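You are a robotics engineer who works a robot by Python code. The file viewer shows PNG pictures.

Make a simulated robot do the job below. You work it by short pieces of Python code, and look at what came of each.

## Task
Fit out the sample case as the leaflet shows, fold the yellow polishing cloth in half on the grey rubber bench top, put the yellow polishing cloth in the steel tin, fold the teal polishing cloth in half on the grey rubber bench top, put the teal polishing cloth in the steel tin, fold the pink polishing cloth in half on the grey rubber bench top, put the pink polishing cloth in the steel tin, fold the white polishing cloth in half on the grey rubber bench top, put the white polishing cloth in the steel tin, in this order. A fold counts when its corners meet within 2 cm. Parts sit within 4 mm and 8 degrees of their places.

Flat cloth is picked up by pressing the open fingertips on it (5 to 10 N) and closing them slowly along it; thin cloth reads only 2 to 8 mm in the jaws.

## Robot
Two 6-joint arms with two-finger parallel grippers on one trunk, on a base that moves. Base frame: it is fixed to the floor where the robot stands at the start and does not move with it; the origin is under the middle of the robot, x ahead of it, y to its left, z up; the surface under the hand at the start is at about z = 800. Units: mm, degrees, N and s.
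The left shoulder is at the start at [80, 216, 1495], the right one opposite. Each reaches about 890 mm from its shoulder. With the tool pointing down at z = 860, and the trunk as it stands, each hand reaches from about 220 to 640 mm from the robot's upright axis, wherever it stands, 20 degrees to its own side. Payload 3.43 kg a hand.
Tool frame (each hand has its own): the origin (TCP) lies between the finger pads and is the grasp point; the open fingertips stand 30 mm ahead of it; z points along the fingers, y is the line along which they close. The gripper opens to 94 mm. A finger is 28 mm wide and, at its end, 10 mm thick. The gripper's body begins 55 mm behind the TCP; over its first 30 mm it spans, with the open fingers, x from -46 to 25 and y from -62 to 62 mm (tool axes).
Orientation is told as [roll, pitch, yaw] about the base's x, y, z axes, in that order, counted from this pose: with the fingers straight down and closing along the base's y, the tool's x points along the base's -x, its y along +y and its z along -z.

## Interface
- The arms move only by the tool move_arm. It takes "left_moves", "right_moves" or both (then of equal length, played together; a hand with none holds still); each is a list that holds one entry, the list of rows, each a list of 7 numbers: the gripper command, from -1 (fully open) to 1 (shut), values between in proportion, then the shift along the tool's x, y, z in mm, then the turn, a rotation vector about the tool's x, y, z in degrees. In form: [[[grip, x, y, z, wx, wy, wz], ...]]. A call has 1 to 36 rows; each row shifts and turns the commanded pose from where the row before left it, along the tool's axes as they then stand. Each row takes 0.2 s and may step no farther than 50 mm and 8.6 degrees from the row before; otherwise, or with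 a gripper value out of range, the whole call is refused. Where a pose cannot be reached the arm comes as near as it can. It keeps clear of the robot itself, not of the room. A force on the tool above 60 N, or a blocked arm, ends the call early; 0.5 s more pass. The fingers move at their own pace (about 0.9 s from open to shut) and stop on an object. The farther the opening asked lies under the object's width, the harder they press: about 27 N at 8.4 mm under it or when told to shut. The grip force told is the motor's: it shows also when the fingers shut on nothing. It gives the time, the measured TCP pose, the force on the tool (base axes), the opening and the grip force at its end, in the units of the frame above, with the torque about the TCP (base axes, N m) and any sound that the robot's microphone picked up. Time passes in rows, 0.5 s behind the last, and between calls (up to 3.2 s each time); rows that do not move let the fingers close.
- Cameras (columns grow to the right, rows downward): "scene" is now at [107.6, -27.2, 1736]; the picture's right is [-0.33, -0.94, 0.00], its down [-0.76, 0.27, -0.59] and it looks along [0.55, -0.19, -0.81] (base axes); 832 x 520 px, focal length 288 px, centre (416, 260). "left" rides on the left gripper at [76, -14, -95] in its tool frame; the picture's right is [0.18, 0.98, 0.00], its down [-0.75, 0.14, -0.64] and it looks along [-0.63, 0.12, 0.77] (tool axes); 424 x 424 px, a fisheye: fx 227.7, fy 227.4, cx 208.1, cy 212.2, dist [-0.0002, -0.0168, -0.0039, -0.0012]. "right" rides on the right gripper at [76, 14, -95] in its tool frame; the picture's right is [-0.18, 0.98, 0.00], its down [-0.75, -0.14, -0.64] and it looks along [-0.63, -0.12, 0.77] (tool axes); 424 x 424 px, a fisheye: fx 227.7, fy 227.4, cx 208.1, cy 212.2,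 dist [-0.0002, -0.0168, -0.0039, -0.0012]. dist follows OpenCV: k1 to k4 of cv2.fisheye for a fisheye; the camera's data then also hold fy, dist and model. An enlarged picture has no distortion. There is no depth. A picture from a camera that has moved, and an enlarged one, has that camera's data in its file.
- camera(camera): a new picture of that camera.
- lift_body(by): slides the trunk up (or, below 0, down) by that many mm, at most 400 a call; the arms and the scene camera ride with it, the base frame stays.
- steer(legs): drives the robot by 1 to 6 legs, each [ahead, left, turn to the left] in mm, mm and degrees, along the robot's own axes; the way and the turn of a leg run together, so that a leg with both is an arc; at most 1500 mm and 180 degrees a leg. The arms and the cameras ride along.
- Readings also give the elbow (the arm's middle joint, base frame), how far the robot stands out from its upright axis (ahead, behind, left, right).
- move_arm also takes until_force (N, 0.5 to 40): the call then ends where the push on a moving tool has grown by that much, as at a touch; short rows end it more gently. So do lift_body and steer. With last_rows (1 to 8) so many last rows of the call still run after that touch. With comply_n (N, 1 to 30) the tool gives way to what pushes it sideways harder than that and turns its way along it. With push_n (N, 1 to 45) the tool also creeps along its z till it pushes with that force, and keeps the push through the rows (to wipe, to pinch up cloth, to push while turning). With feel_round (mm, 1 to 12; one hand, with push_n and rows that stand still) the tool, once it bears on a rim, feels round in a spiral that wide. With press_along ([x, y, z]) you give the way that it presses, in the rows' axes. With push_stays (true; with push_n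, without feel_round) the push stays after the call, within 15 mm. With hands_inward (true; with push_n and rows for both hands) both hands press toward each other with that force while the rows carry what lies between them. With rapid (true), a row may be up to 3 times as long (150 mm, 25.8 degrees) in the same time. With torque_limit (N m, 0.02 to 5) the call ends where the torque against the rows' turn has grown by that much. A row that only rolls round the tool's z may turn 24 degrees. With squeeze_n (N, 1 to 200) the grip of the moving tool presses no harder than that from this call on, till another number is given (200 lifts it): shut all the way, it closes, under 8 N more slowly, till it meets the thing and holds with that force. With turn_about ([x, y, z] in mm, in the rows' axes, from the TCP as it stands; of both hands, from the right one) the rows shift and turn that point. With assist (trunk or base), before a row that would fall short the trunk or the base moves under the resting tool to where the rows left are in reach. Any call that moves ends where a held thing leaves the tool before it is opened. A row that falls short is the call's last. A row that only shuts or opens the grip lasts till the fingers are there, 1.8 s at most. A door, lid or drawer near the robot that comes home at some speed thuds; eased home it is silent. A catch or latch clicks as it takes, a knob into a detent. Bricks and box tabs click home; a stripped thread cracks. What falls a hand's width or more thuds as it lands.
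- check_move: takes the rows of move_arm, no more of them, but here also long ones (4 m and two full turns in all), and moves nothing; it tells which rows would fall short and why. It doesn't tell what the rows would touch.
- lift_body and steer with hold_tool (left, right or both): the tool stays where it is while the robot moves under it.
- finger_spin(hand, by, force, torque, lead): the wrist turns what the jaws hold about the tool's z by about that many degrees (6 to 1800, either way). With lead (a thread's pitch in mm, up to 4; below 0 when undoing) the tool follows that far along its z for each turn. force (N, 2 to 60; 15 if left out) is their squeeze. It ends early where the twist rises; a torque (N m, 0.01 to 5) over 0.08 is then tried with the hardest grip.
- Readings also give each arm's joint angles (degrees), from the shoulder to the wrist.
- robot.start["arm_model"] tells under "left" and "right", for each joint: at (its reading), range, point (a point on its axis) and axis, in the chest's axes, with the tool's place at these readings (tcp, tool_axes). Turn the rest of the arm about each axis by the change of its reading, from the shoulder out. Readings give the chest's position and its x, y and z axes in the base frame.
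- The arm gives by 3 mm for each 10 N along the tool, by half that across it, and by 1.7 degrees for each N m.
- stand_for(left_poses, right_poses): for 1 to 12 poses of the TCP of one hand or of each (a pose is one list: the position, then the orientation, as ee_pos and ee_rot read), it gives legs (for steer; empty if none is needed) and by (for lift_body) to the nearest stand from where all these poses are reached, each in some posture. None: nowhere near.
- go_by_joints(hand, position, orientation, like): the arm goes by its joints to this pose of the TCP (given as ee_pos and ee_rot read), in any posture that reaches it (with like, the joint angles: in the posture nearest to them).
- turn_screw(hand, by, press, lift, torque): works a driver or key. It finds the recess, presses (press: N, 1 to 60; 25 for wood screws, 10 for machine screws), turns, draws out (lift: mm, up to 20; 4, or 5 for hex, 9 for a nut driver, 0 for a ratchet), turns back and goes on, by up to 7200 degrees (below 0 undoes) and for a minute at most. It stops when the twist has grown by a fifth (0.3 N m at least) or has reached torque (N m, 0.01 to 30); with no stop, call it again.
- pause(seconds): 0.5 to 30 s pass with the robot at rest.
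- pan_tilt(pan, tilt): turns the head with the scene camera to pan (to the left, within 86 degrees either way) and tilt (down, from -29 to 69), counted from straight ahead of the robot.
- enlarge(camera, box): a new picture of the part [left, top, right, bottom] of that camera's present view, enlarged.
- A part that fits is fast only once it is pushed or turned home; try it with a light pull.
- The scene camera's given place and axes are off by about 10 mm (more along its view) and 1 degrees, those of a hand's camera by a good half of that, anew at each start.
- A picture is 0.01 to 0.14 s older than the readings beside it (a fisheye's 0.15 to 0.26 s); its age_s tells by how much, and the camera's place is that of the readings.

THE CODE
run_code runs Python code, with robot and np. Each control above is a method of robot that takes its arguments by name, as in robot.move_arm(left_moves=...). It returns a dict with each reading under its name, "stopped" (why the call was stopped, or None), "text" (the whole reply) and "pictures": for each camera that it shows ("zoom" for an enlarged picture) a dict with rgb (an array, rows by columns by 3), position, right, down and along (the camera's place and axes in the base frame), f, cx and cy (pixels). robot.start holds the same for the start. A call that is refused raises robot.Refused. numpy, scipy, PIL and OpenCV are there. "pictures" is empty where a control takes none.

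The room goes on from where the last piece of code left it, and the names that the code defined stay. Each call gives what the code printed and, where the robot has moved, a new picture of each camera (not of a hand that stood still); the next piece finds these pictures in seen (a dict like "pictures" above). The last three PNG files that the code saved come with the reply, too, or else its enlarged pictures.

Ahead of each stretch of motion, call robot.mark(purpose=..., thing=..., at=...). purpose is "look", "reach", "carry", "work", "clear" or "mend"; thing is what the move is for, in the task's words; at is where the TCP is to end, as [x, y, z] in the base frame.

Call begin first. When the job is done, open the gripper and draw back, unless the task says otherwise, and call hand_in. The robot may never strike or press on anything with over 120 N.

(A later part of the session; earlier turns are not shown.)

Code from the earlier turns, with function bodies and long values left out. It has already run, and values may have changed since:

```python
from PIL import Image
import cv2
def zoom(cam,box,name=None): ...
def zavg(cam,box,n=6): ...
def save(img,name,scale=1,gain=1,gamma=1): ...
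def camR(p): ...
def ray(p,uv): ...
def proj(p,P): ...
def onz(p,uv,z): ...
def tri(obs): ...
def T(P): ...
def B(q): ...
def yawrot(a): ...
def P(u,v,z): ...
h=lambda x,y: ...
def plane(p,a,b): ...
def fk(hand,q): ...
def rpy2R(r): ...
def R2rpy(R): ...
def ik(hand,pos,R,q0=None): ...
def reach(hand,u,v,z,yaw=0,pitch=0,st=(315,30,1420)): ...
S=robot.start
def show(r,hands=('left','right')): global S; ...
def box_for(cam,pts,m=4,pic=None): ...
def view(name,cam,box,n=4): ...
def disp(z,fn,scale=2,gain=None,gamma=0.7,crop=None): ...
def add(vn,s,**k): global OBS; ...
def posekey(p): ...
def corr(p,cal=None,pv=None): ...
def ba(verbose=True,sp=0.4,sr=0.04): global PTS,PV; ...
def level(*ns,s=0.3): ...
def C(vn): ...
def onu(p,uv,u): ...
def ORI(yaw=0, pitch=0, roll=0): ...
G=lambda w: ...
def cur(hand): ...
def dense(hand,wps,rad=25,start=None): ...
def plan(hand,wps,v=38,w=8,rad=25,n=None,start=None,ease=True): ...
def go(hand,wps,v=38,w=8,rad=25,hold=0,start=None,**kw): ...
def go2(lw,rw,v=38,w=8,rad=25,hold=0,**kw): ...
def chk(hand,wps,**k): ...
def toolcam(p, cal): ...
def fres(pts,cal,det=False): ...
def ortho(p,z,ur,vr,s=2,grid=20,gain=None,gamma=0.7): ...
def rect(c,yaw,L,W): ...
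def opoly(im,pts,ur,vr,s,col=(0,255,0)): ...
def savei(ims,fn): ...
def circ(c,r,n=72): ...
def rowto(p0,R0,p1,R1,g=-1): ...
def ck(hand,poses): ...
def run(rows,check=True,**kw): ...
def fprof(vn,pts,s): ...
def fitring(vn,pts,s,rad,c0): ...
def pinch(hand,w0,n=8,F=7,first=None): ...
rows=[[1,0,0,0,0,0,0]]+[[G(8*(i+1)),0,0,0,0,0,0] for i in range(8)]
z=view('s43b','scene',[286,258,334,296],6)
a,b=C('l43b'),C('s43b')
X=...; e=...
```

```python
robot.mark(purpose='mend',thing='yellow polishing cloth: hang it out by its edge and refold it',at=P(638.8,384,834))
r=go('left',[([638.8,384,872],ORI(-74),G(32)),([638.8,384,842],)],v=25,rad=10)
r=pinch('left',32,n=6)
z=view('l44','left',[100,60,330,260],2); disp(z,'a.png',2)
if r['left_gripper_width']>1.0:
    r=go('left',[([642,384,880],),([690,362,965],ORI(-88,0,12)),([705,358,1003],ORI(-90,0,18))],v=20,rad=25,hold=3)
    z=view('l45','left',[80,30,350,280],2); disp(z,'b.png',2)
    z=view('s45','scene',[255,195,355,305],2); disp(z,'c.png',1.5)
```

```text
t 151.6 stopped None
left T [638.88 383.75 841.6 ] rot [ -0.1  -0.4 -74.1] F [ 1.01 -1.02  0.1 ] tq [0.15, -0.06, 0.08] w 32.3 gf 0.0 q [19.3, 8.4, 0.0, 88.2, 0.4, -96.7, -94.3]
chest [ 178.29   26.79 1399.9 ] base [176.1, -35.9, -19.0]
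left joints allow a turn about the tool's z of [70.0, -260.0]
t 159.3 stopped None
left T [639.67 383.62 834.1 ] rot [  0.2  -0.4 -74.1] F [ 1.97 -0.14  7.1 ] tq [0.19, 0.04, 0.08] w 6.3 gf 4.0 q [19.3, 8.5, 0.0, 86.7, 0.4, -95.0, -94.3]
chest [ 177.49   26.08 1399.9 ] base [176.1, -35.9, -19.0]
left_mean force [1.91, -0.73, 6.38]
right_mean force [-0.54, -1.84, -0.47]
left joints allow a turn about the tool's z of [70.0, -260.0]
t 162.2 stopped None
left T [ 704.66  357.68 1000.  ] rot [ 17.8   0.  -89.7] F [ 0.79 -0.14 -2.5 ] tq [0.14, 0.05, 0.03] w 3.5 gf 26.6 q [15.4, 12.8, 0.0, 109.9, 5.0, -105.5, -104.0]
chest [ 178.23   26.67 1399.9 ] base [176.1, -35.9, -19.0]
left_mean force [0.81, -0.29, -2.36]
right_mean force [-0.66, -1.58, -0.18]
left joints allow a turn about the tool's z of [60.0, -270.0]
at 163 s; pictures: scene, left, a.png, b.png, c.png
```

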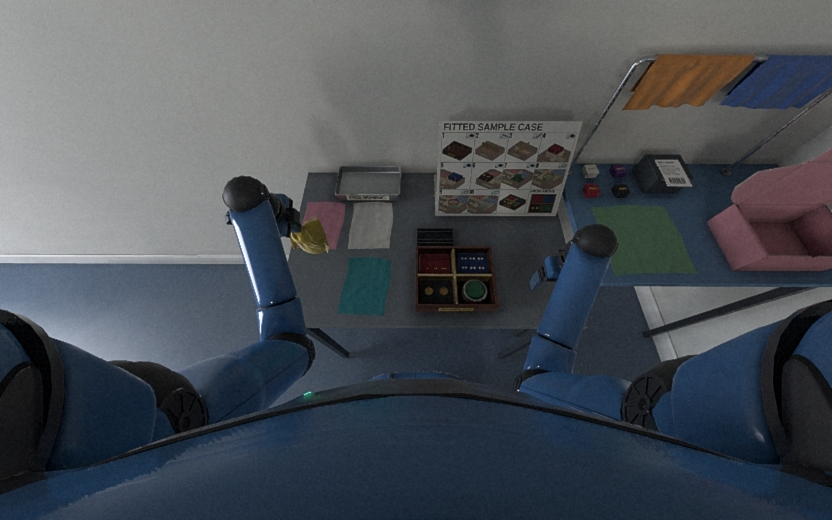

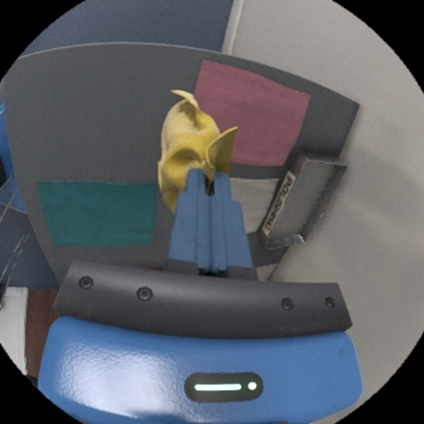

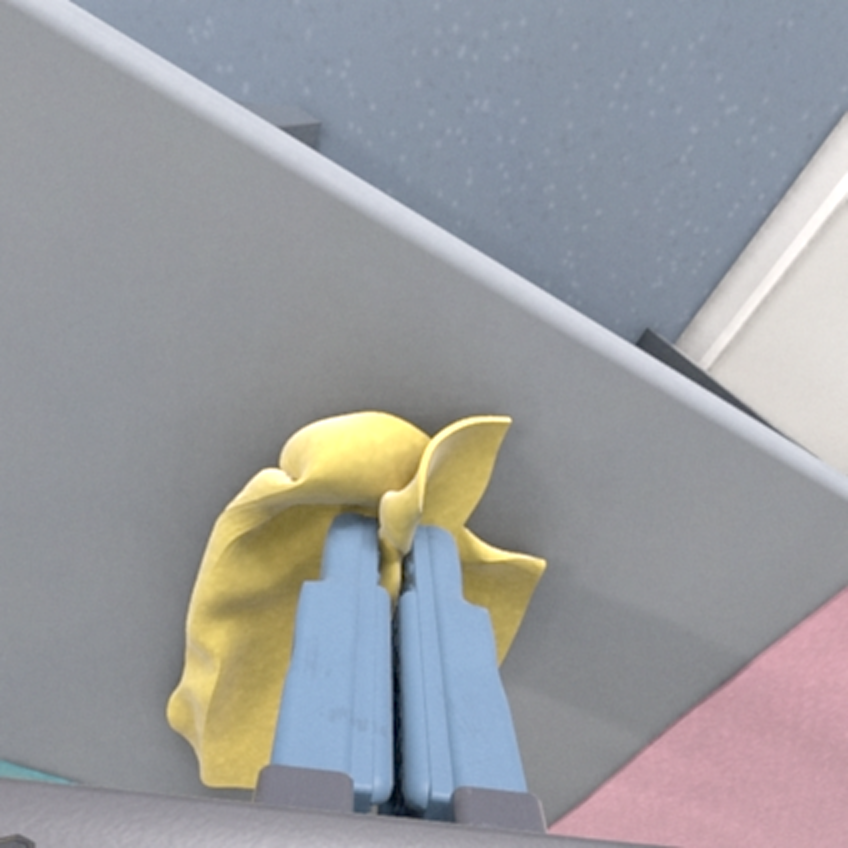

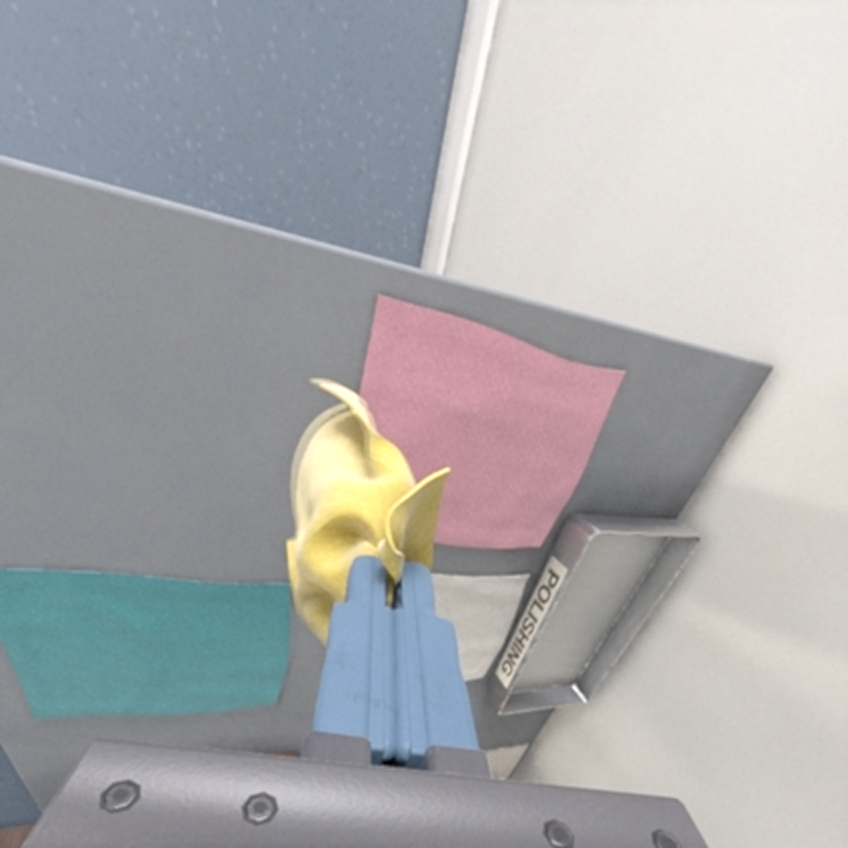

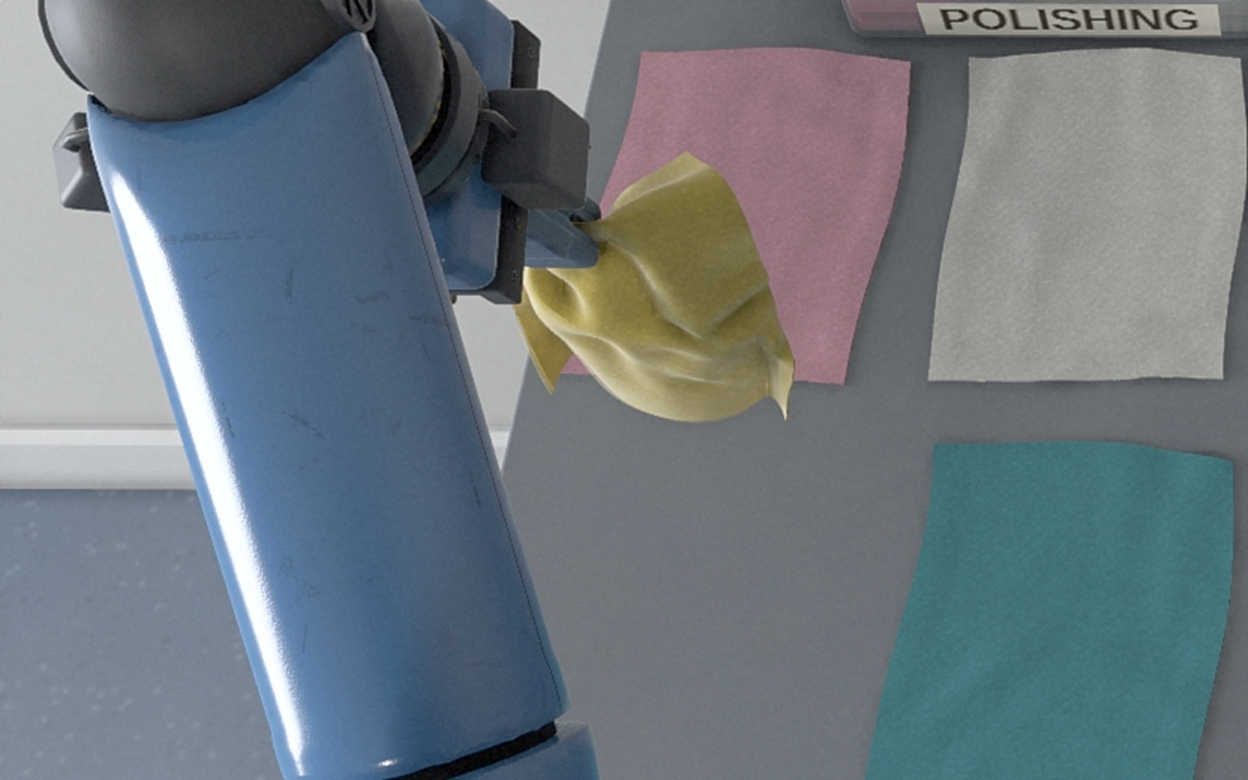

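```python
show(S)
```

```text
t 162.2 stopped None
left T [ 704.66  357.68 1000.  ] rot [ 17.8   0.  -89.7] F [ 0.79 -0.14 -2.5 ] tq [0.14, 0.05, 0.03] w 3.5 gf 26.6 q [15.4, 12.8, 0.0, 109.9, 5.0, -105.5, -104.0]
right T [ 580.45 -331.68  925.4 ] rot [-0.1  0.2  0. ] F [-0.02 -1.71 -0.2 ] tq [0.04, 0.09, 0.21] w 74.0 gf 0.1 q [25.2, 1.1, 0.0, 112.3, -0.1, -113.5, -24.3]
chest [ 178.23   26.67 1399.9 ] base [176.1, -35.9, -19.0]
left_mean force [0.81, -0.29, -2.36]
right_mean force [-0.66, -1.58, -0.18]
left joints allow a turn about the tool's z of [60.0, -270.0]
at 163 s; pictures: none, as the robot has not moved
```

```python
z=view('h1','scene',[240,190,380,330],4); disp(z,'a.png',1.6)
r=robot.camera(camera='left'); 
im=r['pictures']['left']['rgb']; Image.fromarray(cv2.resize(np.asarray(im,np.uint8),None,fx=2,fy=2,interpolation=cv2.INTER_CUBIC)).save('b.png')
r=robot.camera(camera='scene'); Image.fromarray(cv2.resize(np.asarray(r['pictures']['scene']['rgb'],np.uint8),None,fx=1.5,fy=1.5,interpolation=cv2.INTER_CUBIC)).save('c.png')
print(z['rgb'].shape)
```

```text
(520, 832, 3)
at 165 s; pictures: a.png, b.png, c.png
```

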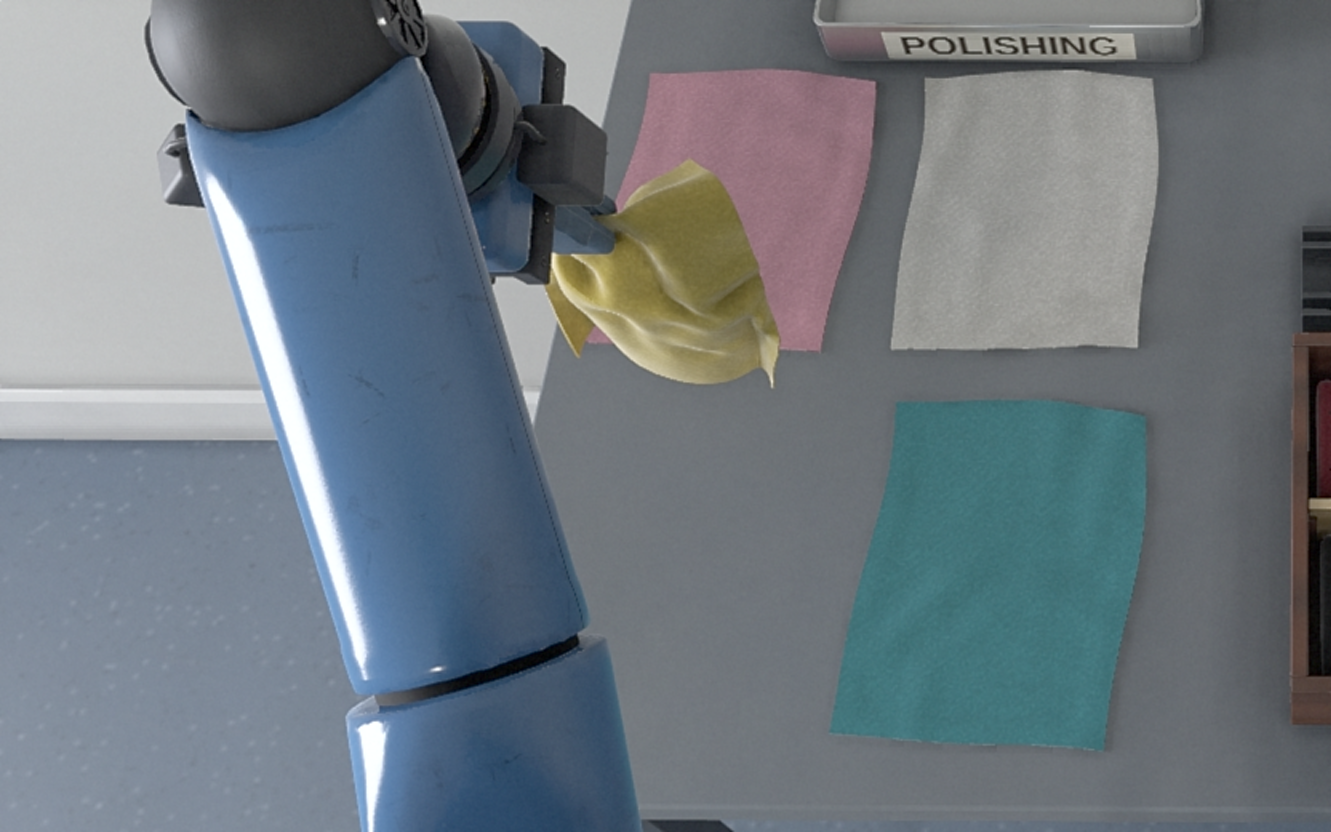

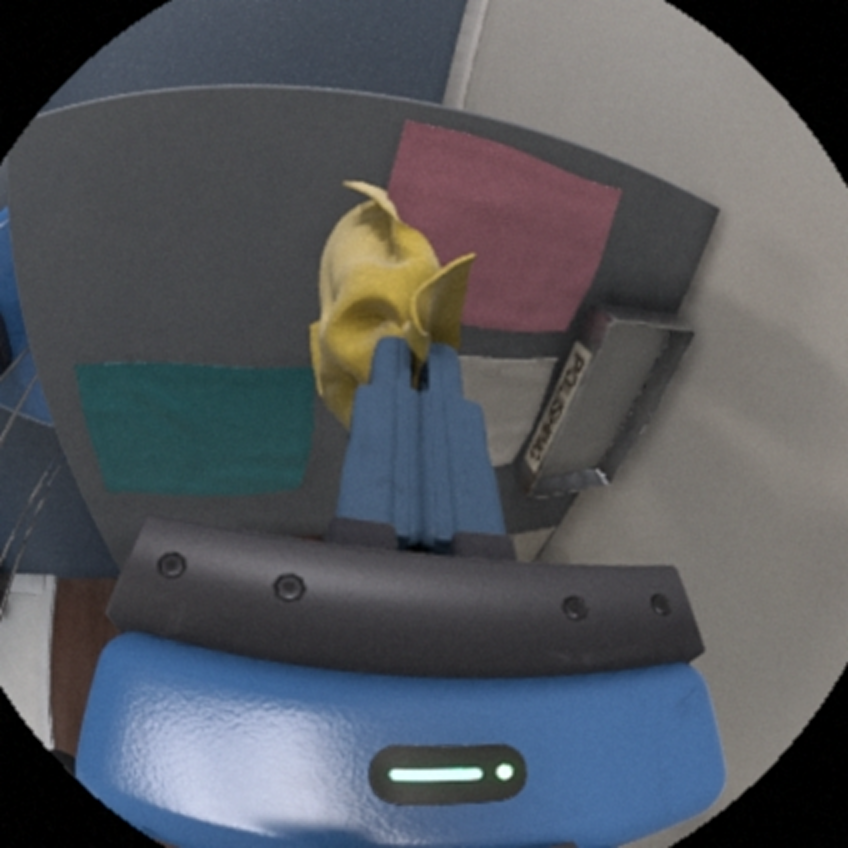

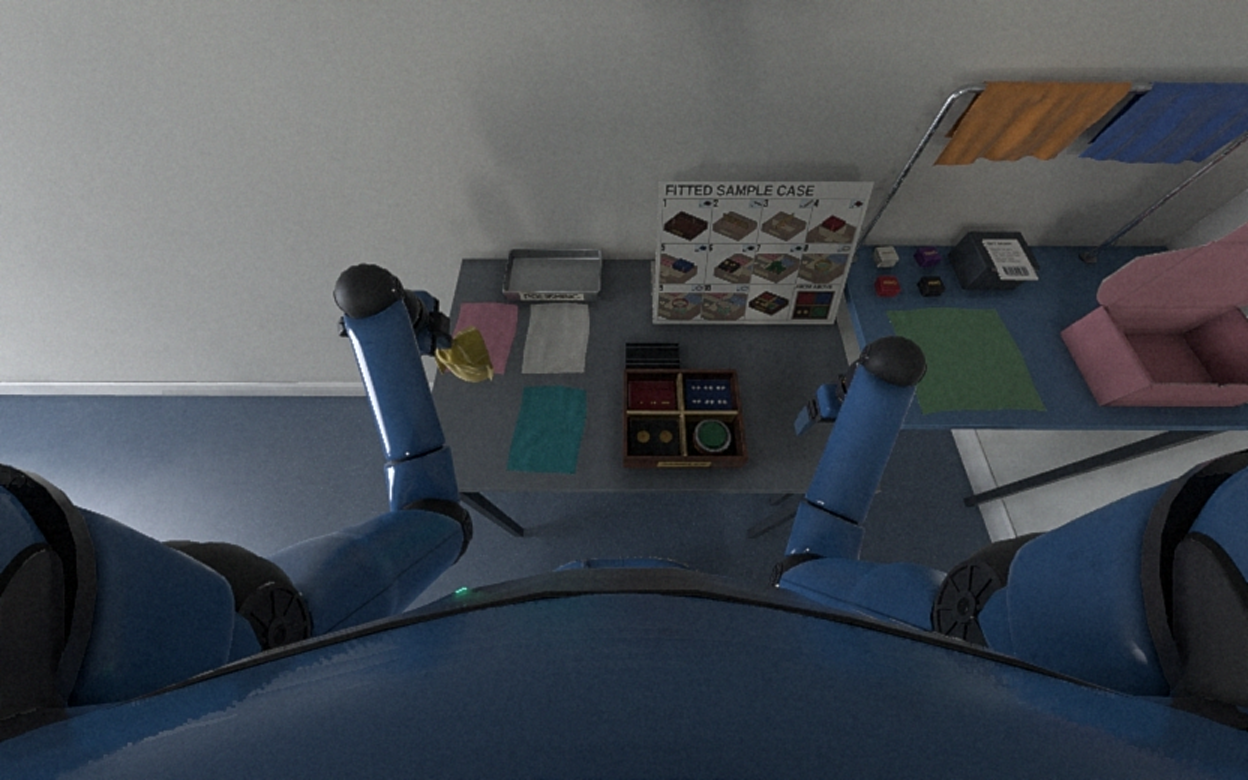

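```python
z=view('h2','scene',[280,208,340,268],4); disp(z,'a.png',1.6)
z=view('h3','left',[135,75,275,225],4); disp(z,'b.png',2); print(z['rgb'].shape)
```

```text
(424, 424, 3)
at 165 s; pictures: a.png, b.png
```

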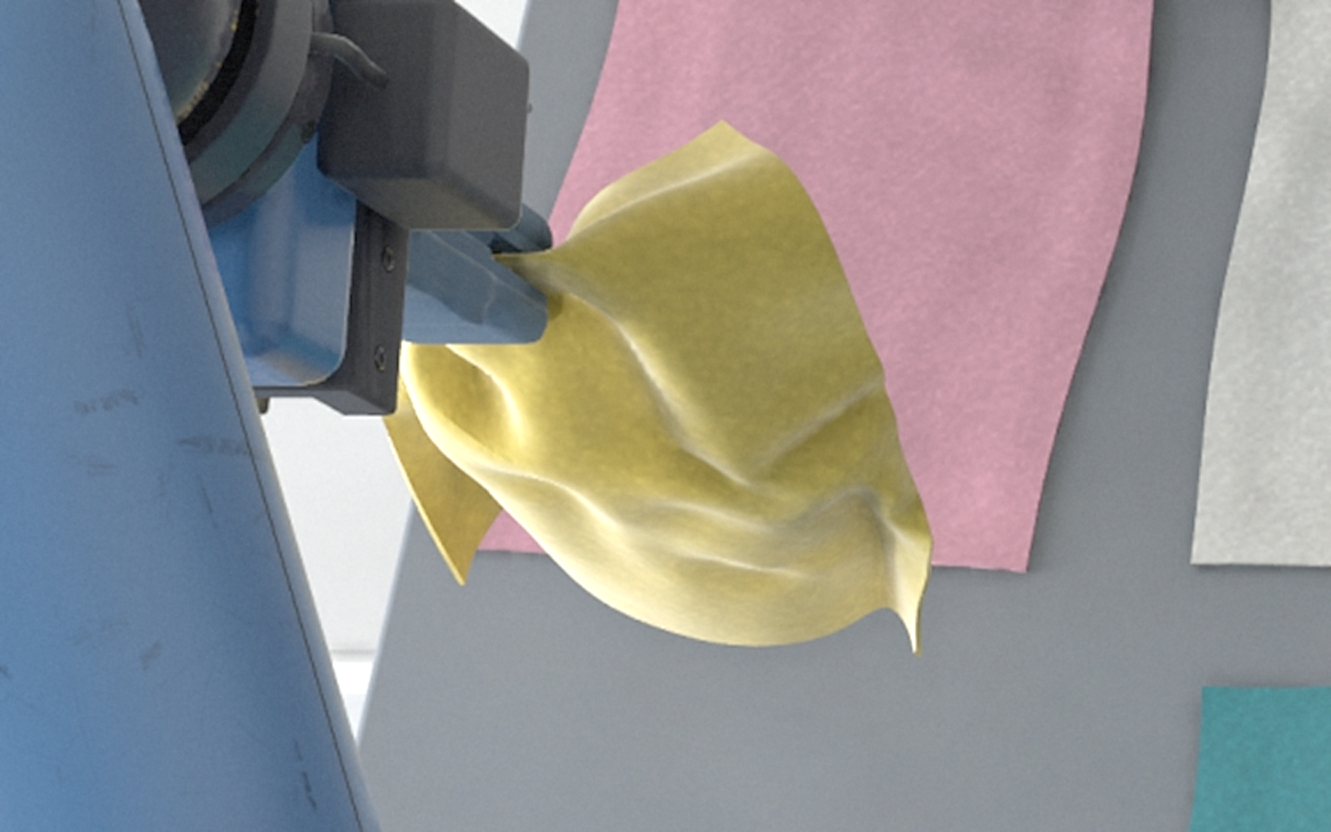

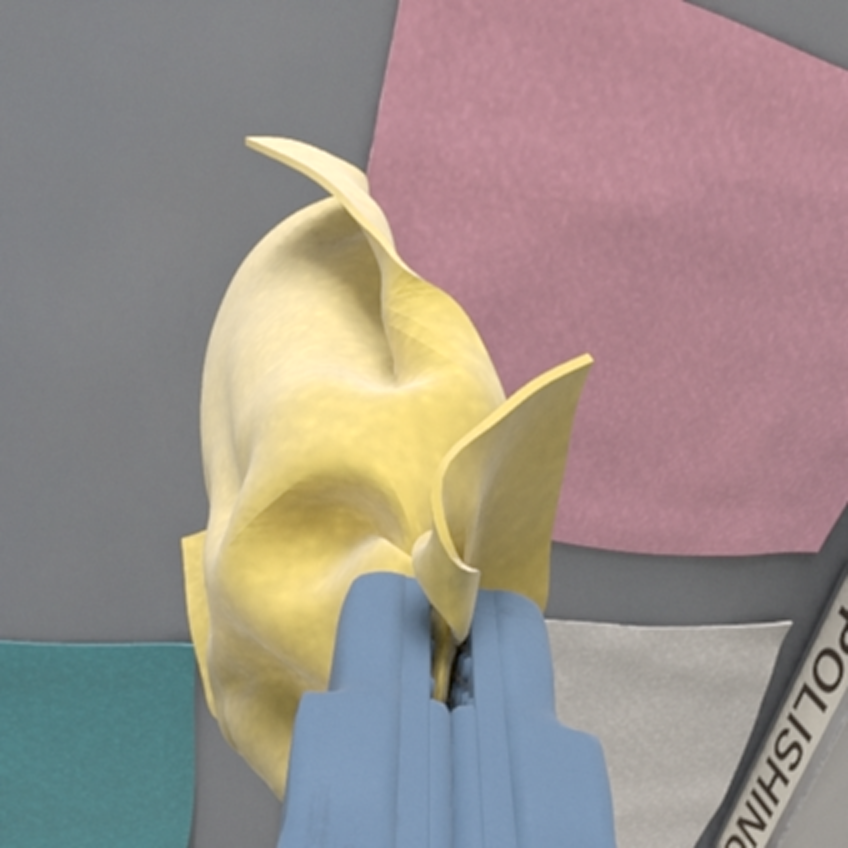

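```python
cs,ch=C('h2'),C('h3')
for nm,a,b in [('bot+V',(463,584),(247,140)),('bot-V',(917,653),(183,540))]:
    Pp,e=tri([(cs,np.array(a)/1.6),(ch,np.array(b)/2)]); print(nm,T(Pp).round(1),np.round(e,1))
for u in [720,735,750,765]:
    print('top-V',u,T(onu(cs,np.array((722,122))/1.6,u)).round(1),'top+V',T(onu(ch,np.array((590,357))/2,u)).round(1))
p,R=cur('left'); print(T(p+R@np.array([0,0,30])), T(ch['position']))
```

```text
bot+V [705.1 398.6 863.2] [0.1 0.1]
bot-V [701.4 304.9 838.7] [0.2 0.2]
top-V 720 [ 720.   296.2 1016.6] top+V [720.  404.6 980.8]
top-V 735 [735.  305.3 995.5] top+V [735.  395.9 953.7]
top-V 750 [750.  314.4 974.3] top+V [750.  387.1 926.6]
top-V 765 [765.  323.6 953.2] top+V [765.  378.3 899.5]
[713.83 357.73 971.44] [ 661.95  438.66 1085.6 ]
at 165 s; pictures: none, as the robot has not moved
```

```python
robot.mark(purpose='mend',thing='yellow polishing cloth',at=P(552,358,890))
wp=[([692,358,975],ORI(-90,0,16),None),([650,358,945],ORI(-90,0,12),None),([600,358,914],ORI(-90,0,6),None),([552,358,890],ORI(-90,0,0),None)]
r=go('left',wp,v=15,rad=30,hold=1); show(r)
z=view('h4','scene',[275,235,355,315],2); disp(z,'a.png',1.6)
z=view('h5','left',[110,50,330,270],2); disp(z,'b.png',2)
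```

```text
t 168.2 stopped None
left T [551.53 358.56 890.1 ] rot [ -0.1   0.4 -90.2] F [ 2.73 -0.18 -0.5 ] tq [0.23, 0.16, -0.03] w 3.5 gf 27.6 q [20.0, -5.1, 0.0, 112.5, -0.4, -107.3, -111.2]
chest [ 177.95   26.56 1399.9 ] base [176.1, -35.9, -19.0]
left joints allow a turn about the tool's z of [60.0, -280.0]
t 168.2 stopped None
left T [551.53 358.56 890.1 ] rot [ -0.1   0.4 -90.2] F [ 2.73 -0.18 -0.5 ] tq [0.23, 0.16, -0.03] w 3.5 gf 27.6 q [20.0, -5.1, 0.0, 112.5, -0.4, -107.3, -111.2]
right T [ 580.26 -331.75  925.4 ] rot [-0.1  0.2  0. ] F [-0.11 -1.74 -0.2 ] tq [0.05, 0.09, 0.19] w 74.0 gf 0.0 q [25.2, 1.1, 0.0, 112.3, -0.1, -113.5, -24.3]
chest [ 177.95   26.56 1399.9 ] base [176.1, -35.9, -19.0]
left joints allow a turn about the tool's z of [60.0, -280.0]
at 168 s; pictures: scene, left, a.png, b.png
```

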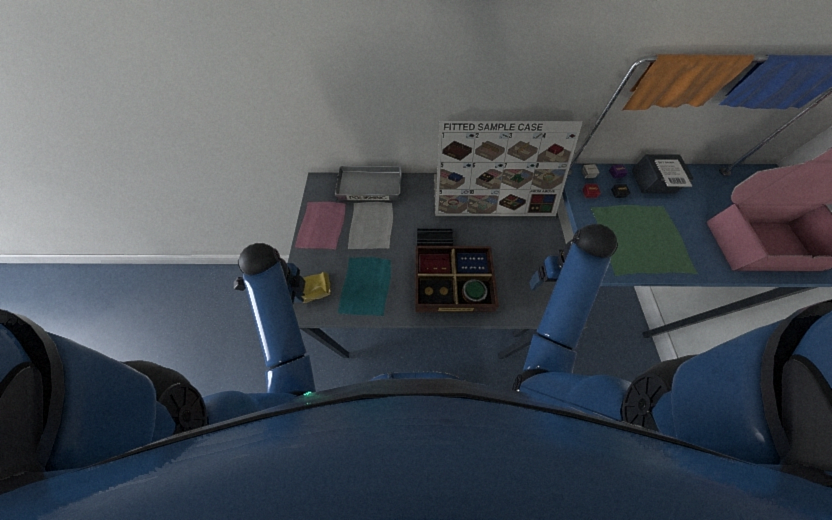

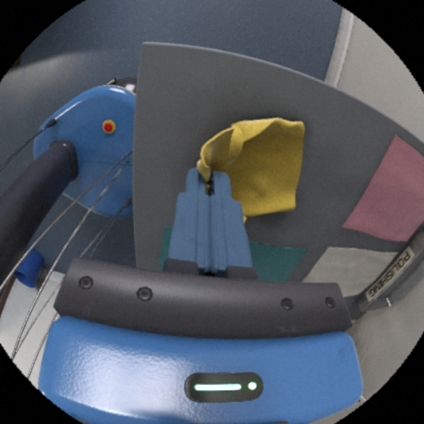

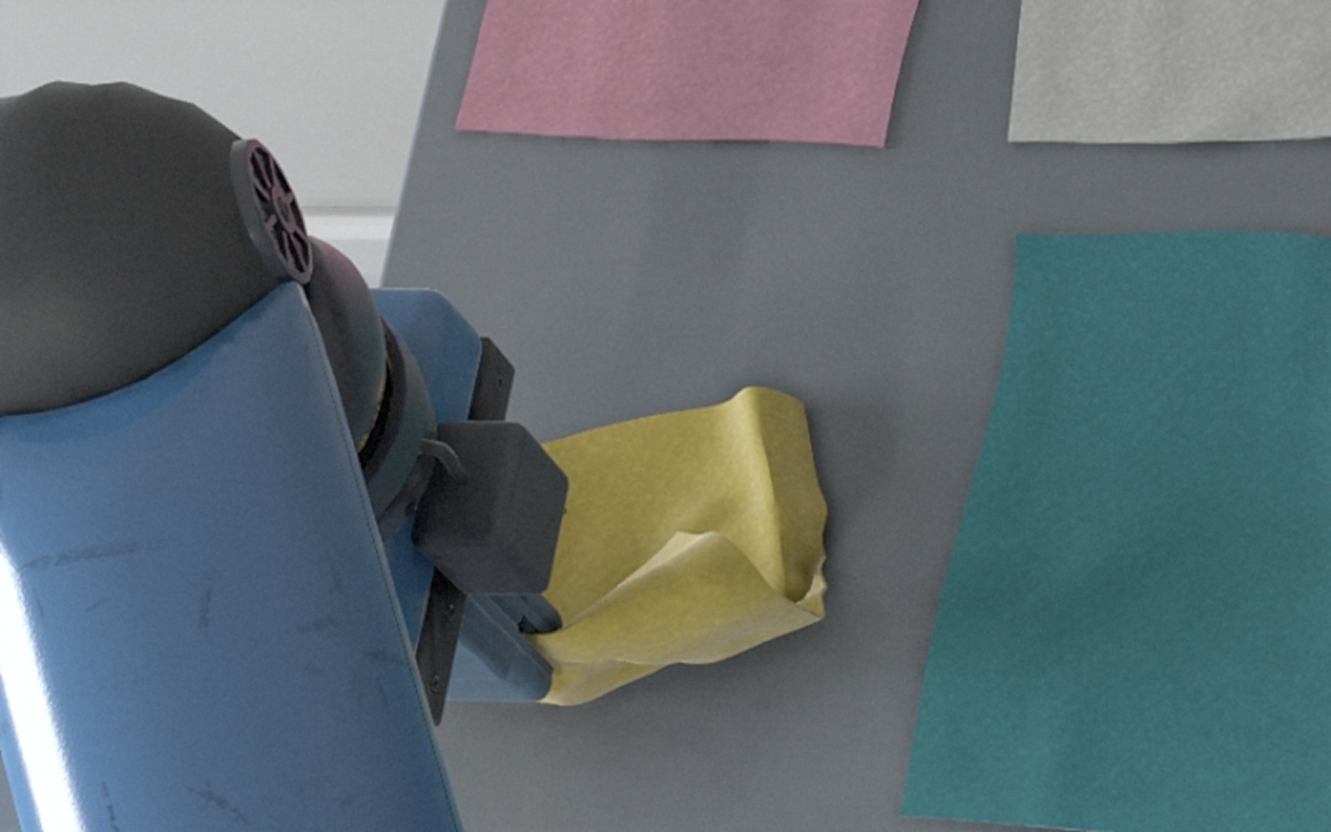

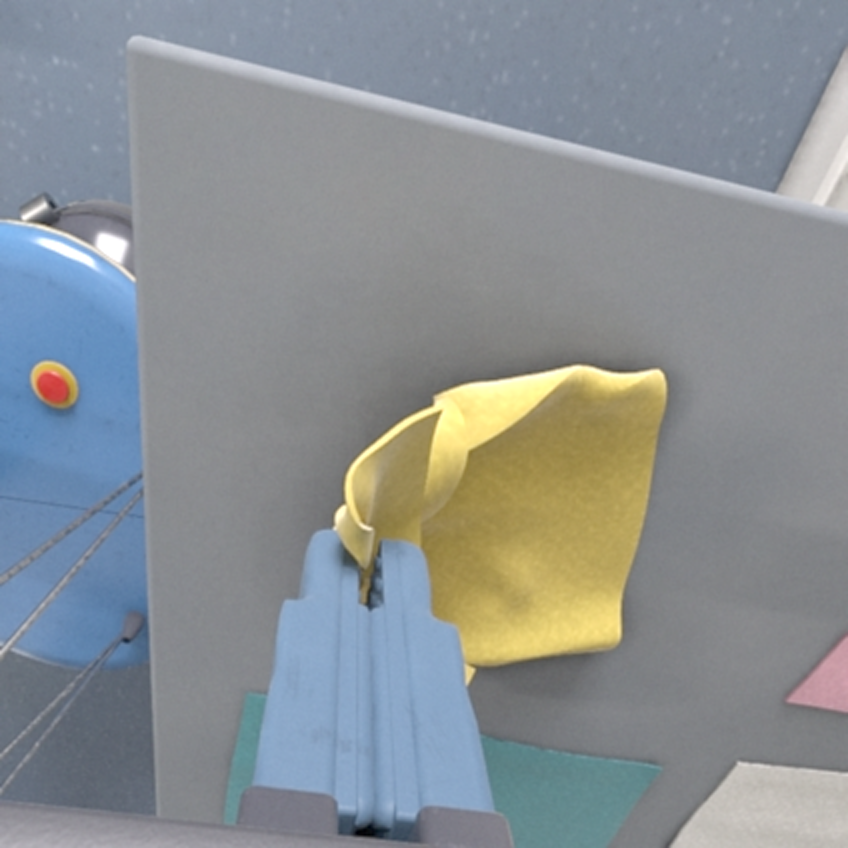

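```python
z=view('h6','scene',[292,265,340,307],4); disp(z,'a.png',1.6)
z=view('h7','left',[185,105,320,240],4); disp(z,'b.png',2)
ur=(510,720);vr=(270,450)
savei([ortho(C('h6'),804,ur,vr,3.5),ortho(C('h7'),804,ur,vr,3.5)],'c.png')
```

```text
at 168 s; pictures: a.png, b.png, c.png
```

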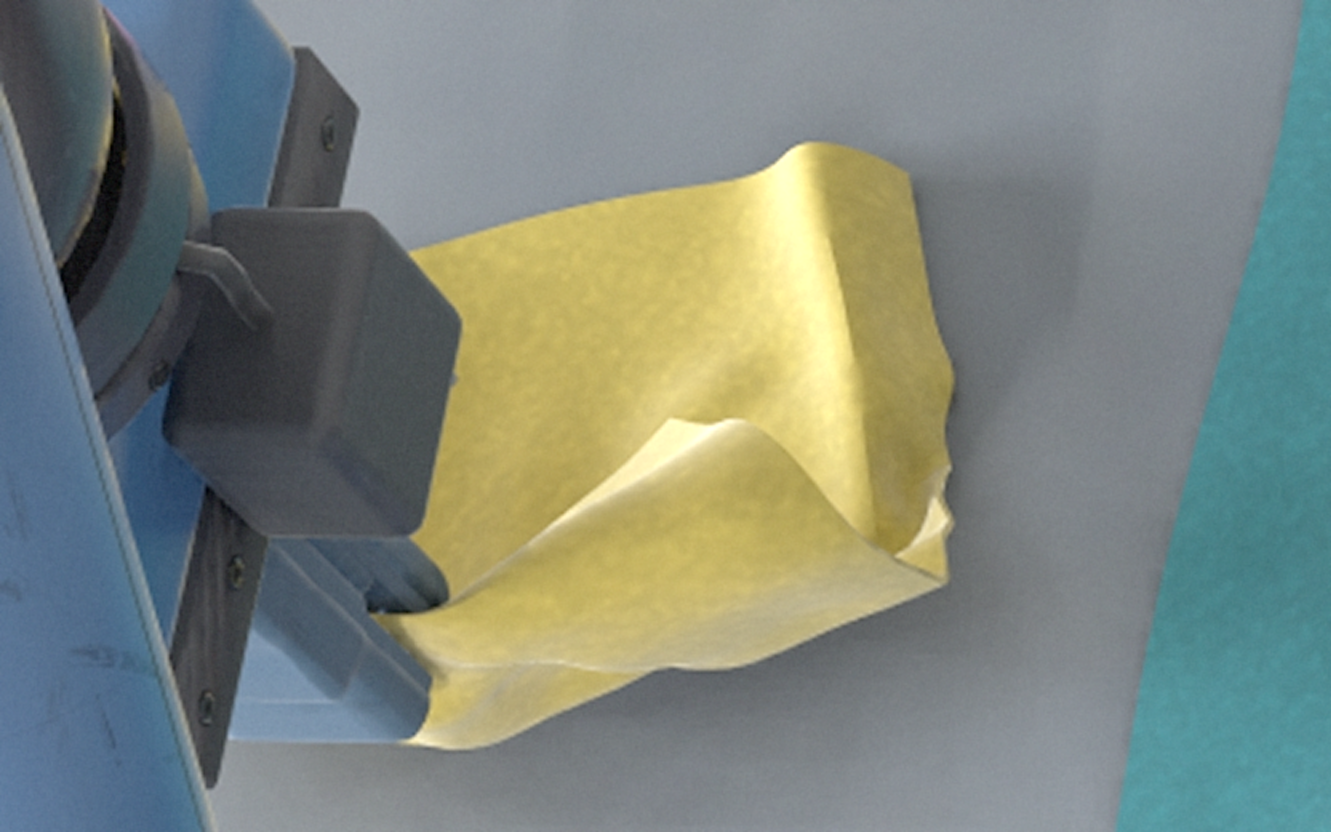

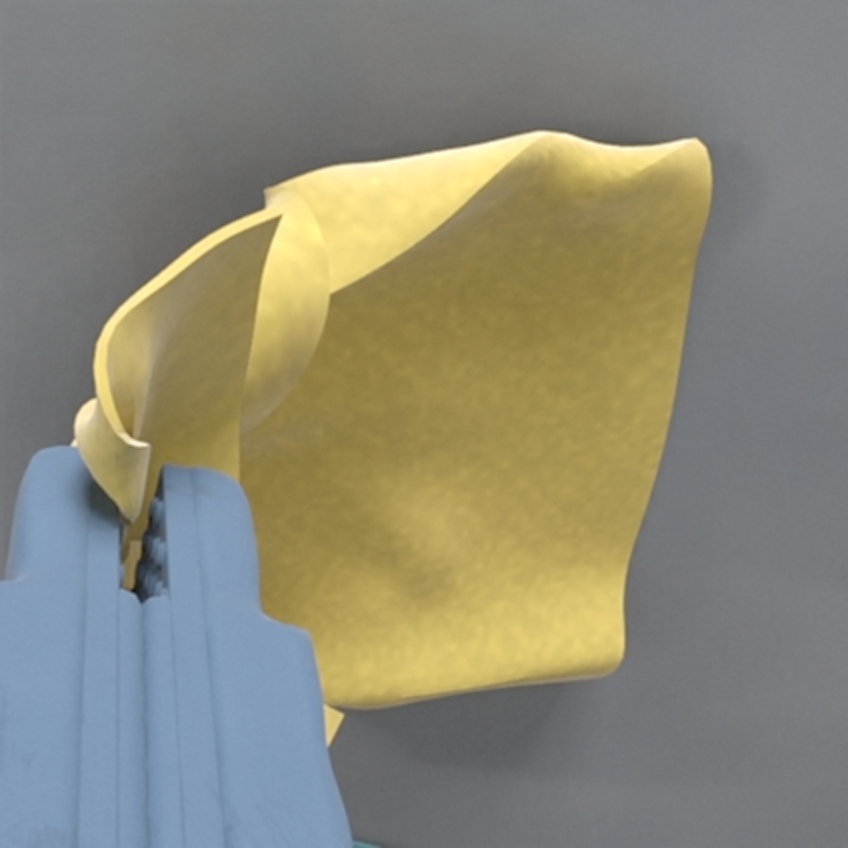

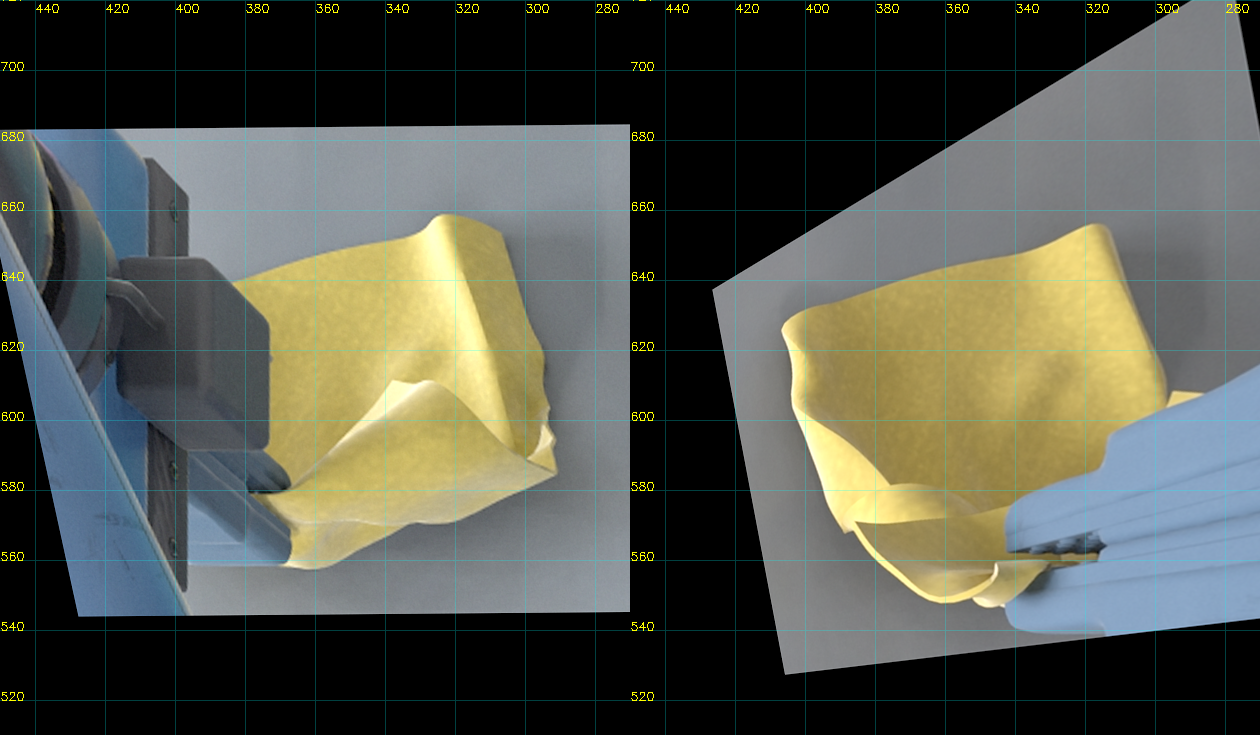

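```python
wp=[([540,358,925],ORI(-90,0,6),None),([522,358,968],ORI(-90,0,18),None),([565,358,966],ORI(-90,0,16),None),([618,358,918],ORI(-90,0,2),None),([662,358,872],ORI(-90,0,-10),None)]
chk('left',wp,v=16,rad=25)
```

```text
every row is in reach
at 168 s; pictures: scene
```

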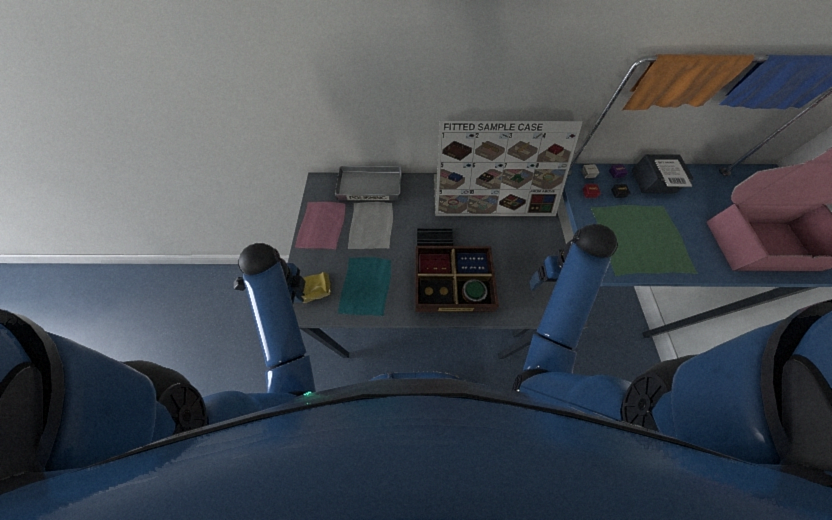

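```python
wp=[([538,358,925],ORI(-90,0,7),None),([516,358,982],ORI(-90,0,22),None),([560,358,978],ORI(-90,0,19),None),([616,358,926],ORI(-90,0,4),None),([662,358,874],ORI(-90,0,-10),None)]
robot.mark(purpose='mend',thing='yellow polishing cloth',at=P(662,358,874))
r=go('left',wp,v=18,rad=22,hold=1)
z=view('h8','scene',[275,235,355,315],2); disp(z,'a.png',1.6)
z=view('h9','left',[80,50,300,270],2); disp(z,'b.png',2)
ur=(490,760);vr=(260,450)
savei([ortho(C('h8'),804,ur,vr,3),ortho(C('h9'),804,ur,vr,3)],'c.png')
```

```text
t 172.1 stopped None
left T [661.91 358.19 874.1 ] rot [ -9.6  -0.5 -90. ] F [ 2.34  0.   -1.1 ] tq [-0.03, 0.39, -0.14] w 3.5 gf 27.1 q [13.8, 16.3, 0.0, 82.8, -2.1, -108.5, -105.3]
chest [ 177.72   26.59 1399.9 ] base [176.1, -35.9, -19.0]
left joints allow a turn about the tool's z of [60.0, -270.0]
at 172 s; pictures: scene, left, a.png, b.png, c.png
```

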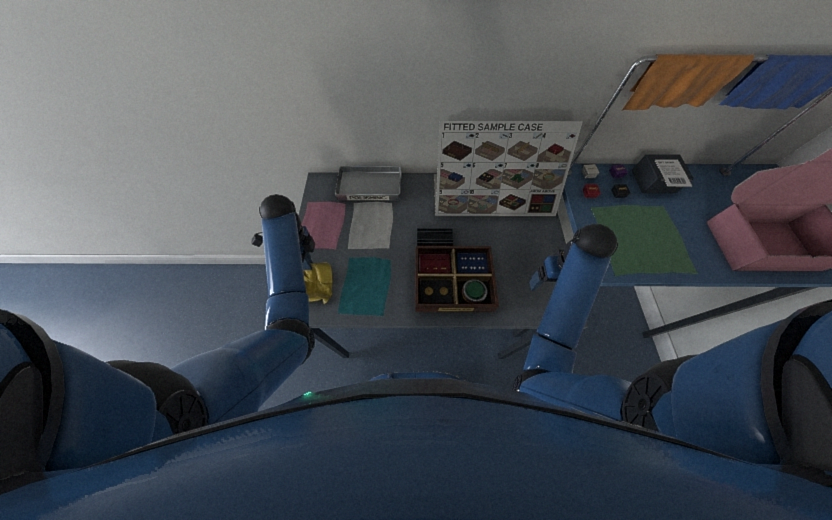

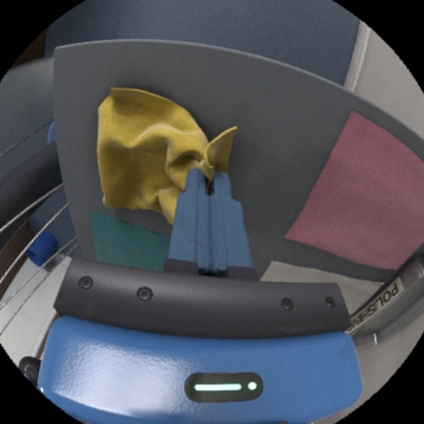

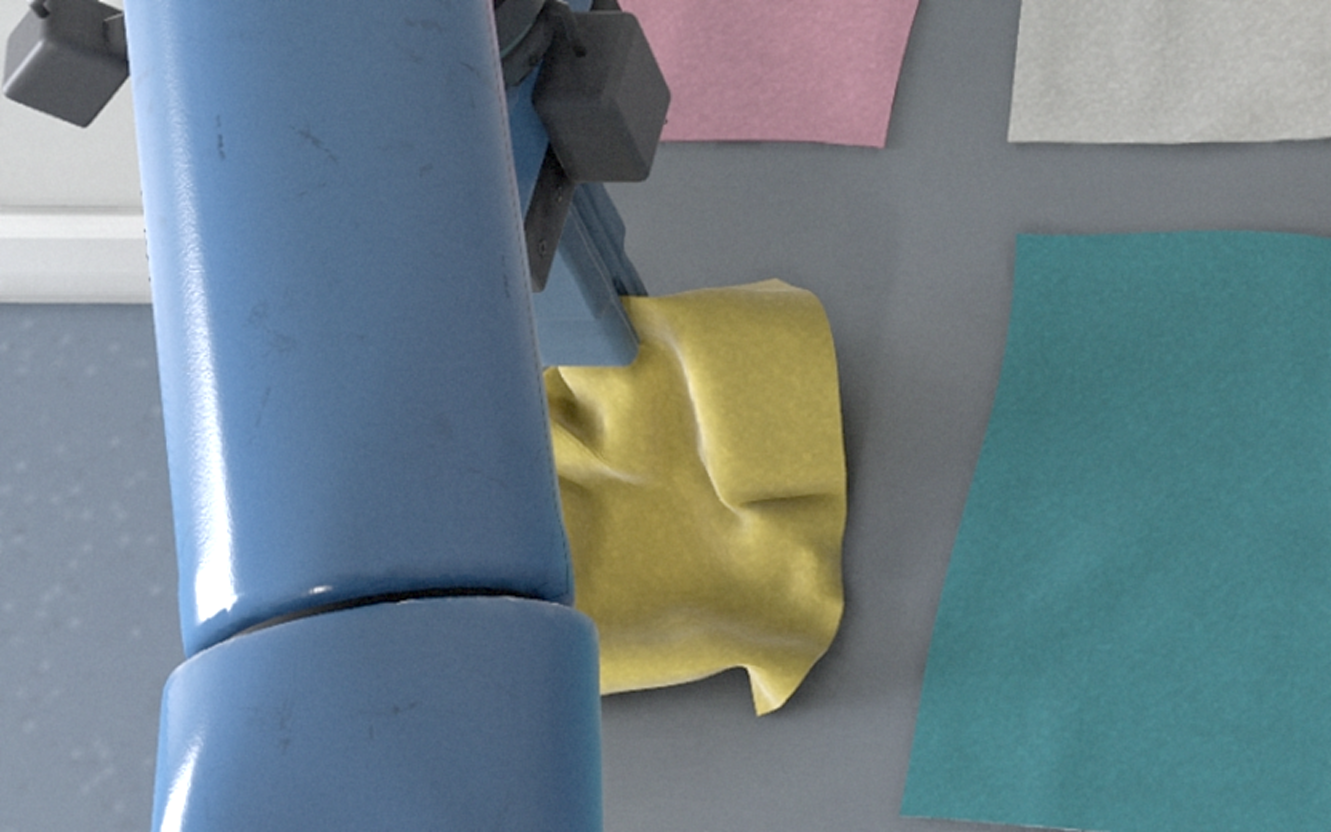

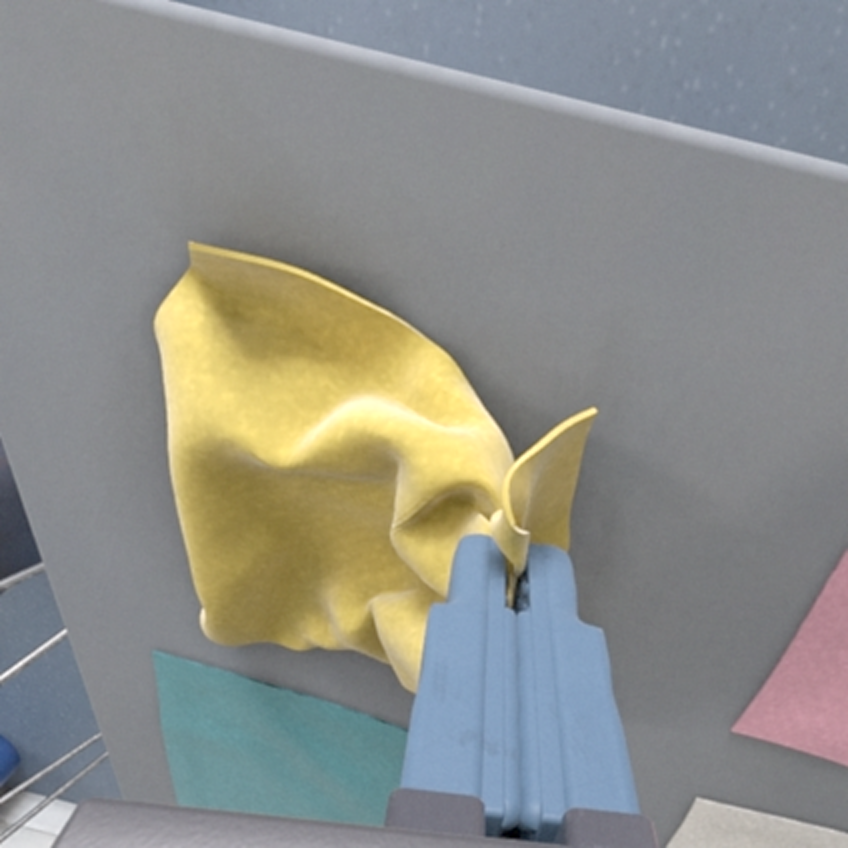

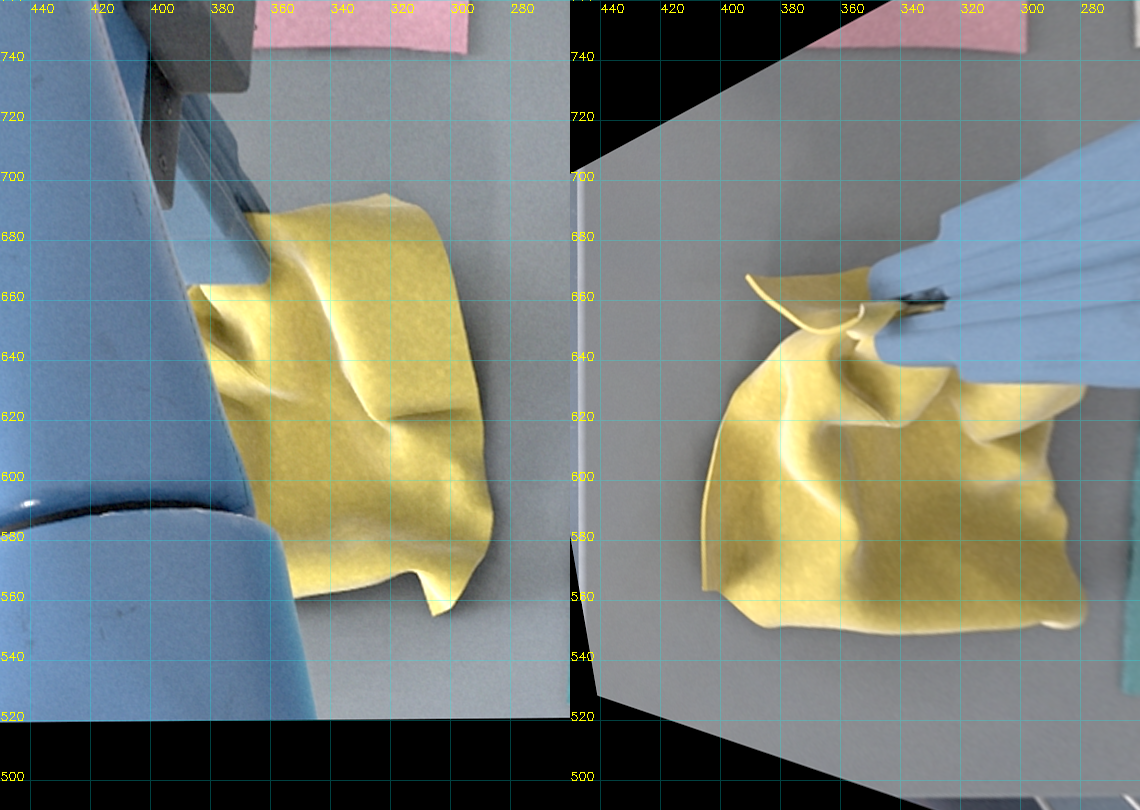

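```python
robot.mark(purpose='mend',thing='yellow polishing cloth',at=P(645,358,915))
rows=plan('left',[([666,358,872],ORI(-90,0,-10),G(45))],v=10)
rows+=[[G(45),0,0,0,0,0,0]]*2
r=run({'left':rows})
r=go('left',[([668,358,895],ORI(-90,0,-3),None),([645,358,920],ORI(-90,0,4),None)],v=22,rad=15,hold=1)
z=view('h8','scene',[275,235,355,315],2); disp(z,'a.png',1.6)
z=view('h9','left',[100,70,320,290],2); disp(z,'b.png',2)
savei([ortho(C('h8'),804,ur,vr,3),ortho(C('h9'),804,ur,vr,3)],'c.png')
```

```text
t 173.4 stopped None
left T [666.23 357.74 871.8 ] rot [-10.2   0.4 -90. ] F [ 1.13  0.41 -0.4 ] tq [-0.06, 0.16, 0.09] w 45.5 gf 0.0 q [13.2, 17.2, 0.0, 81.0, -3.0, -108.0, -104.8]
chest [ 178.07   26.5  1399.9 ] base [176.1, -35.9, -19.0]
left_mean force [1.07, 0.24, -0.3]
right_mean force [-0.37, -2.29, 0.35]
left joints allow a turn about the tool's z of [60.0, -270.0]
t 174.7 stopped None
left T [645.76 358.7  920.2 ] rot [  4.   -0.2 -90.1] F [ 2.22  2.09 -0.9 ] tq [-0.26, 0.31, 0.1] w 45.5 gf 0.1 q [16.1, 7.6, 0.0, 103.5, 1.4, -107.2, -106.7]
chest [ 178.54   26.67 1399.9 ] base [176.2, -35.9, -19.0]
left joints allow a turn about the tool's z of [60.0, -270.0]
at 175 s; pictures: scene, left, a.png, b.png, c.png
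```

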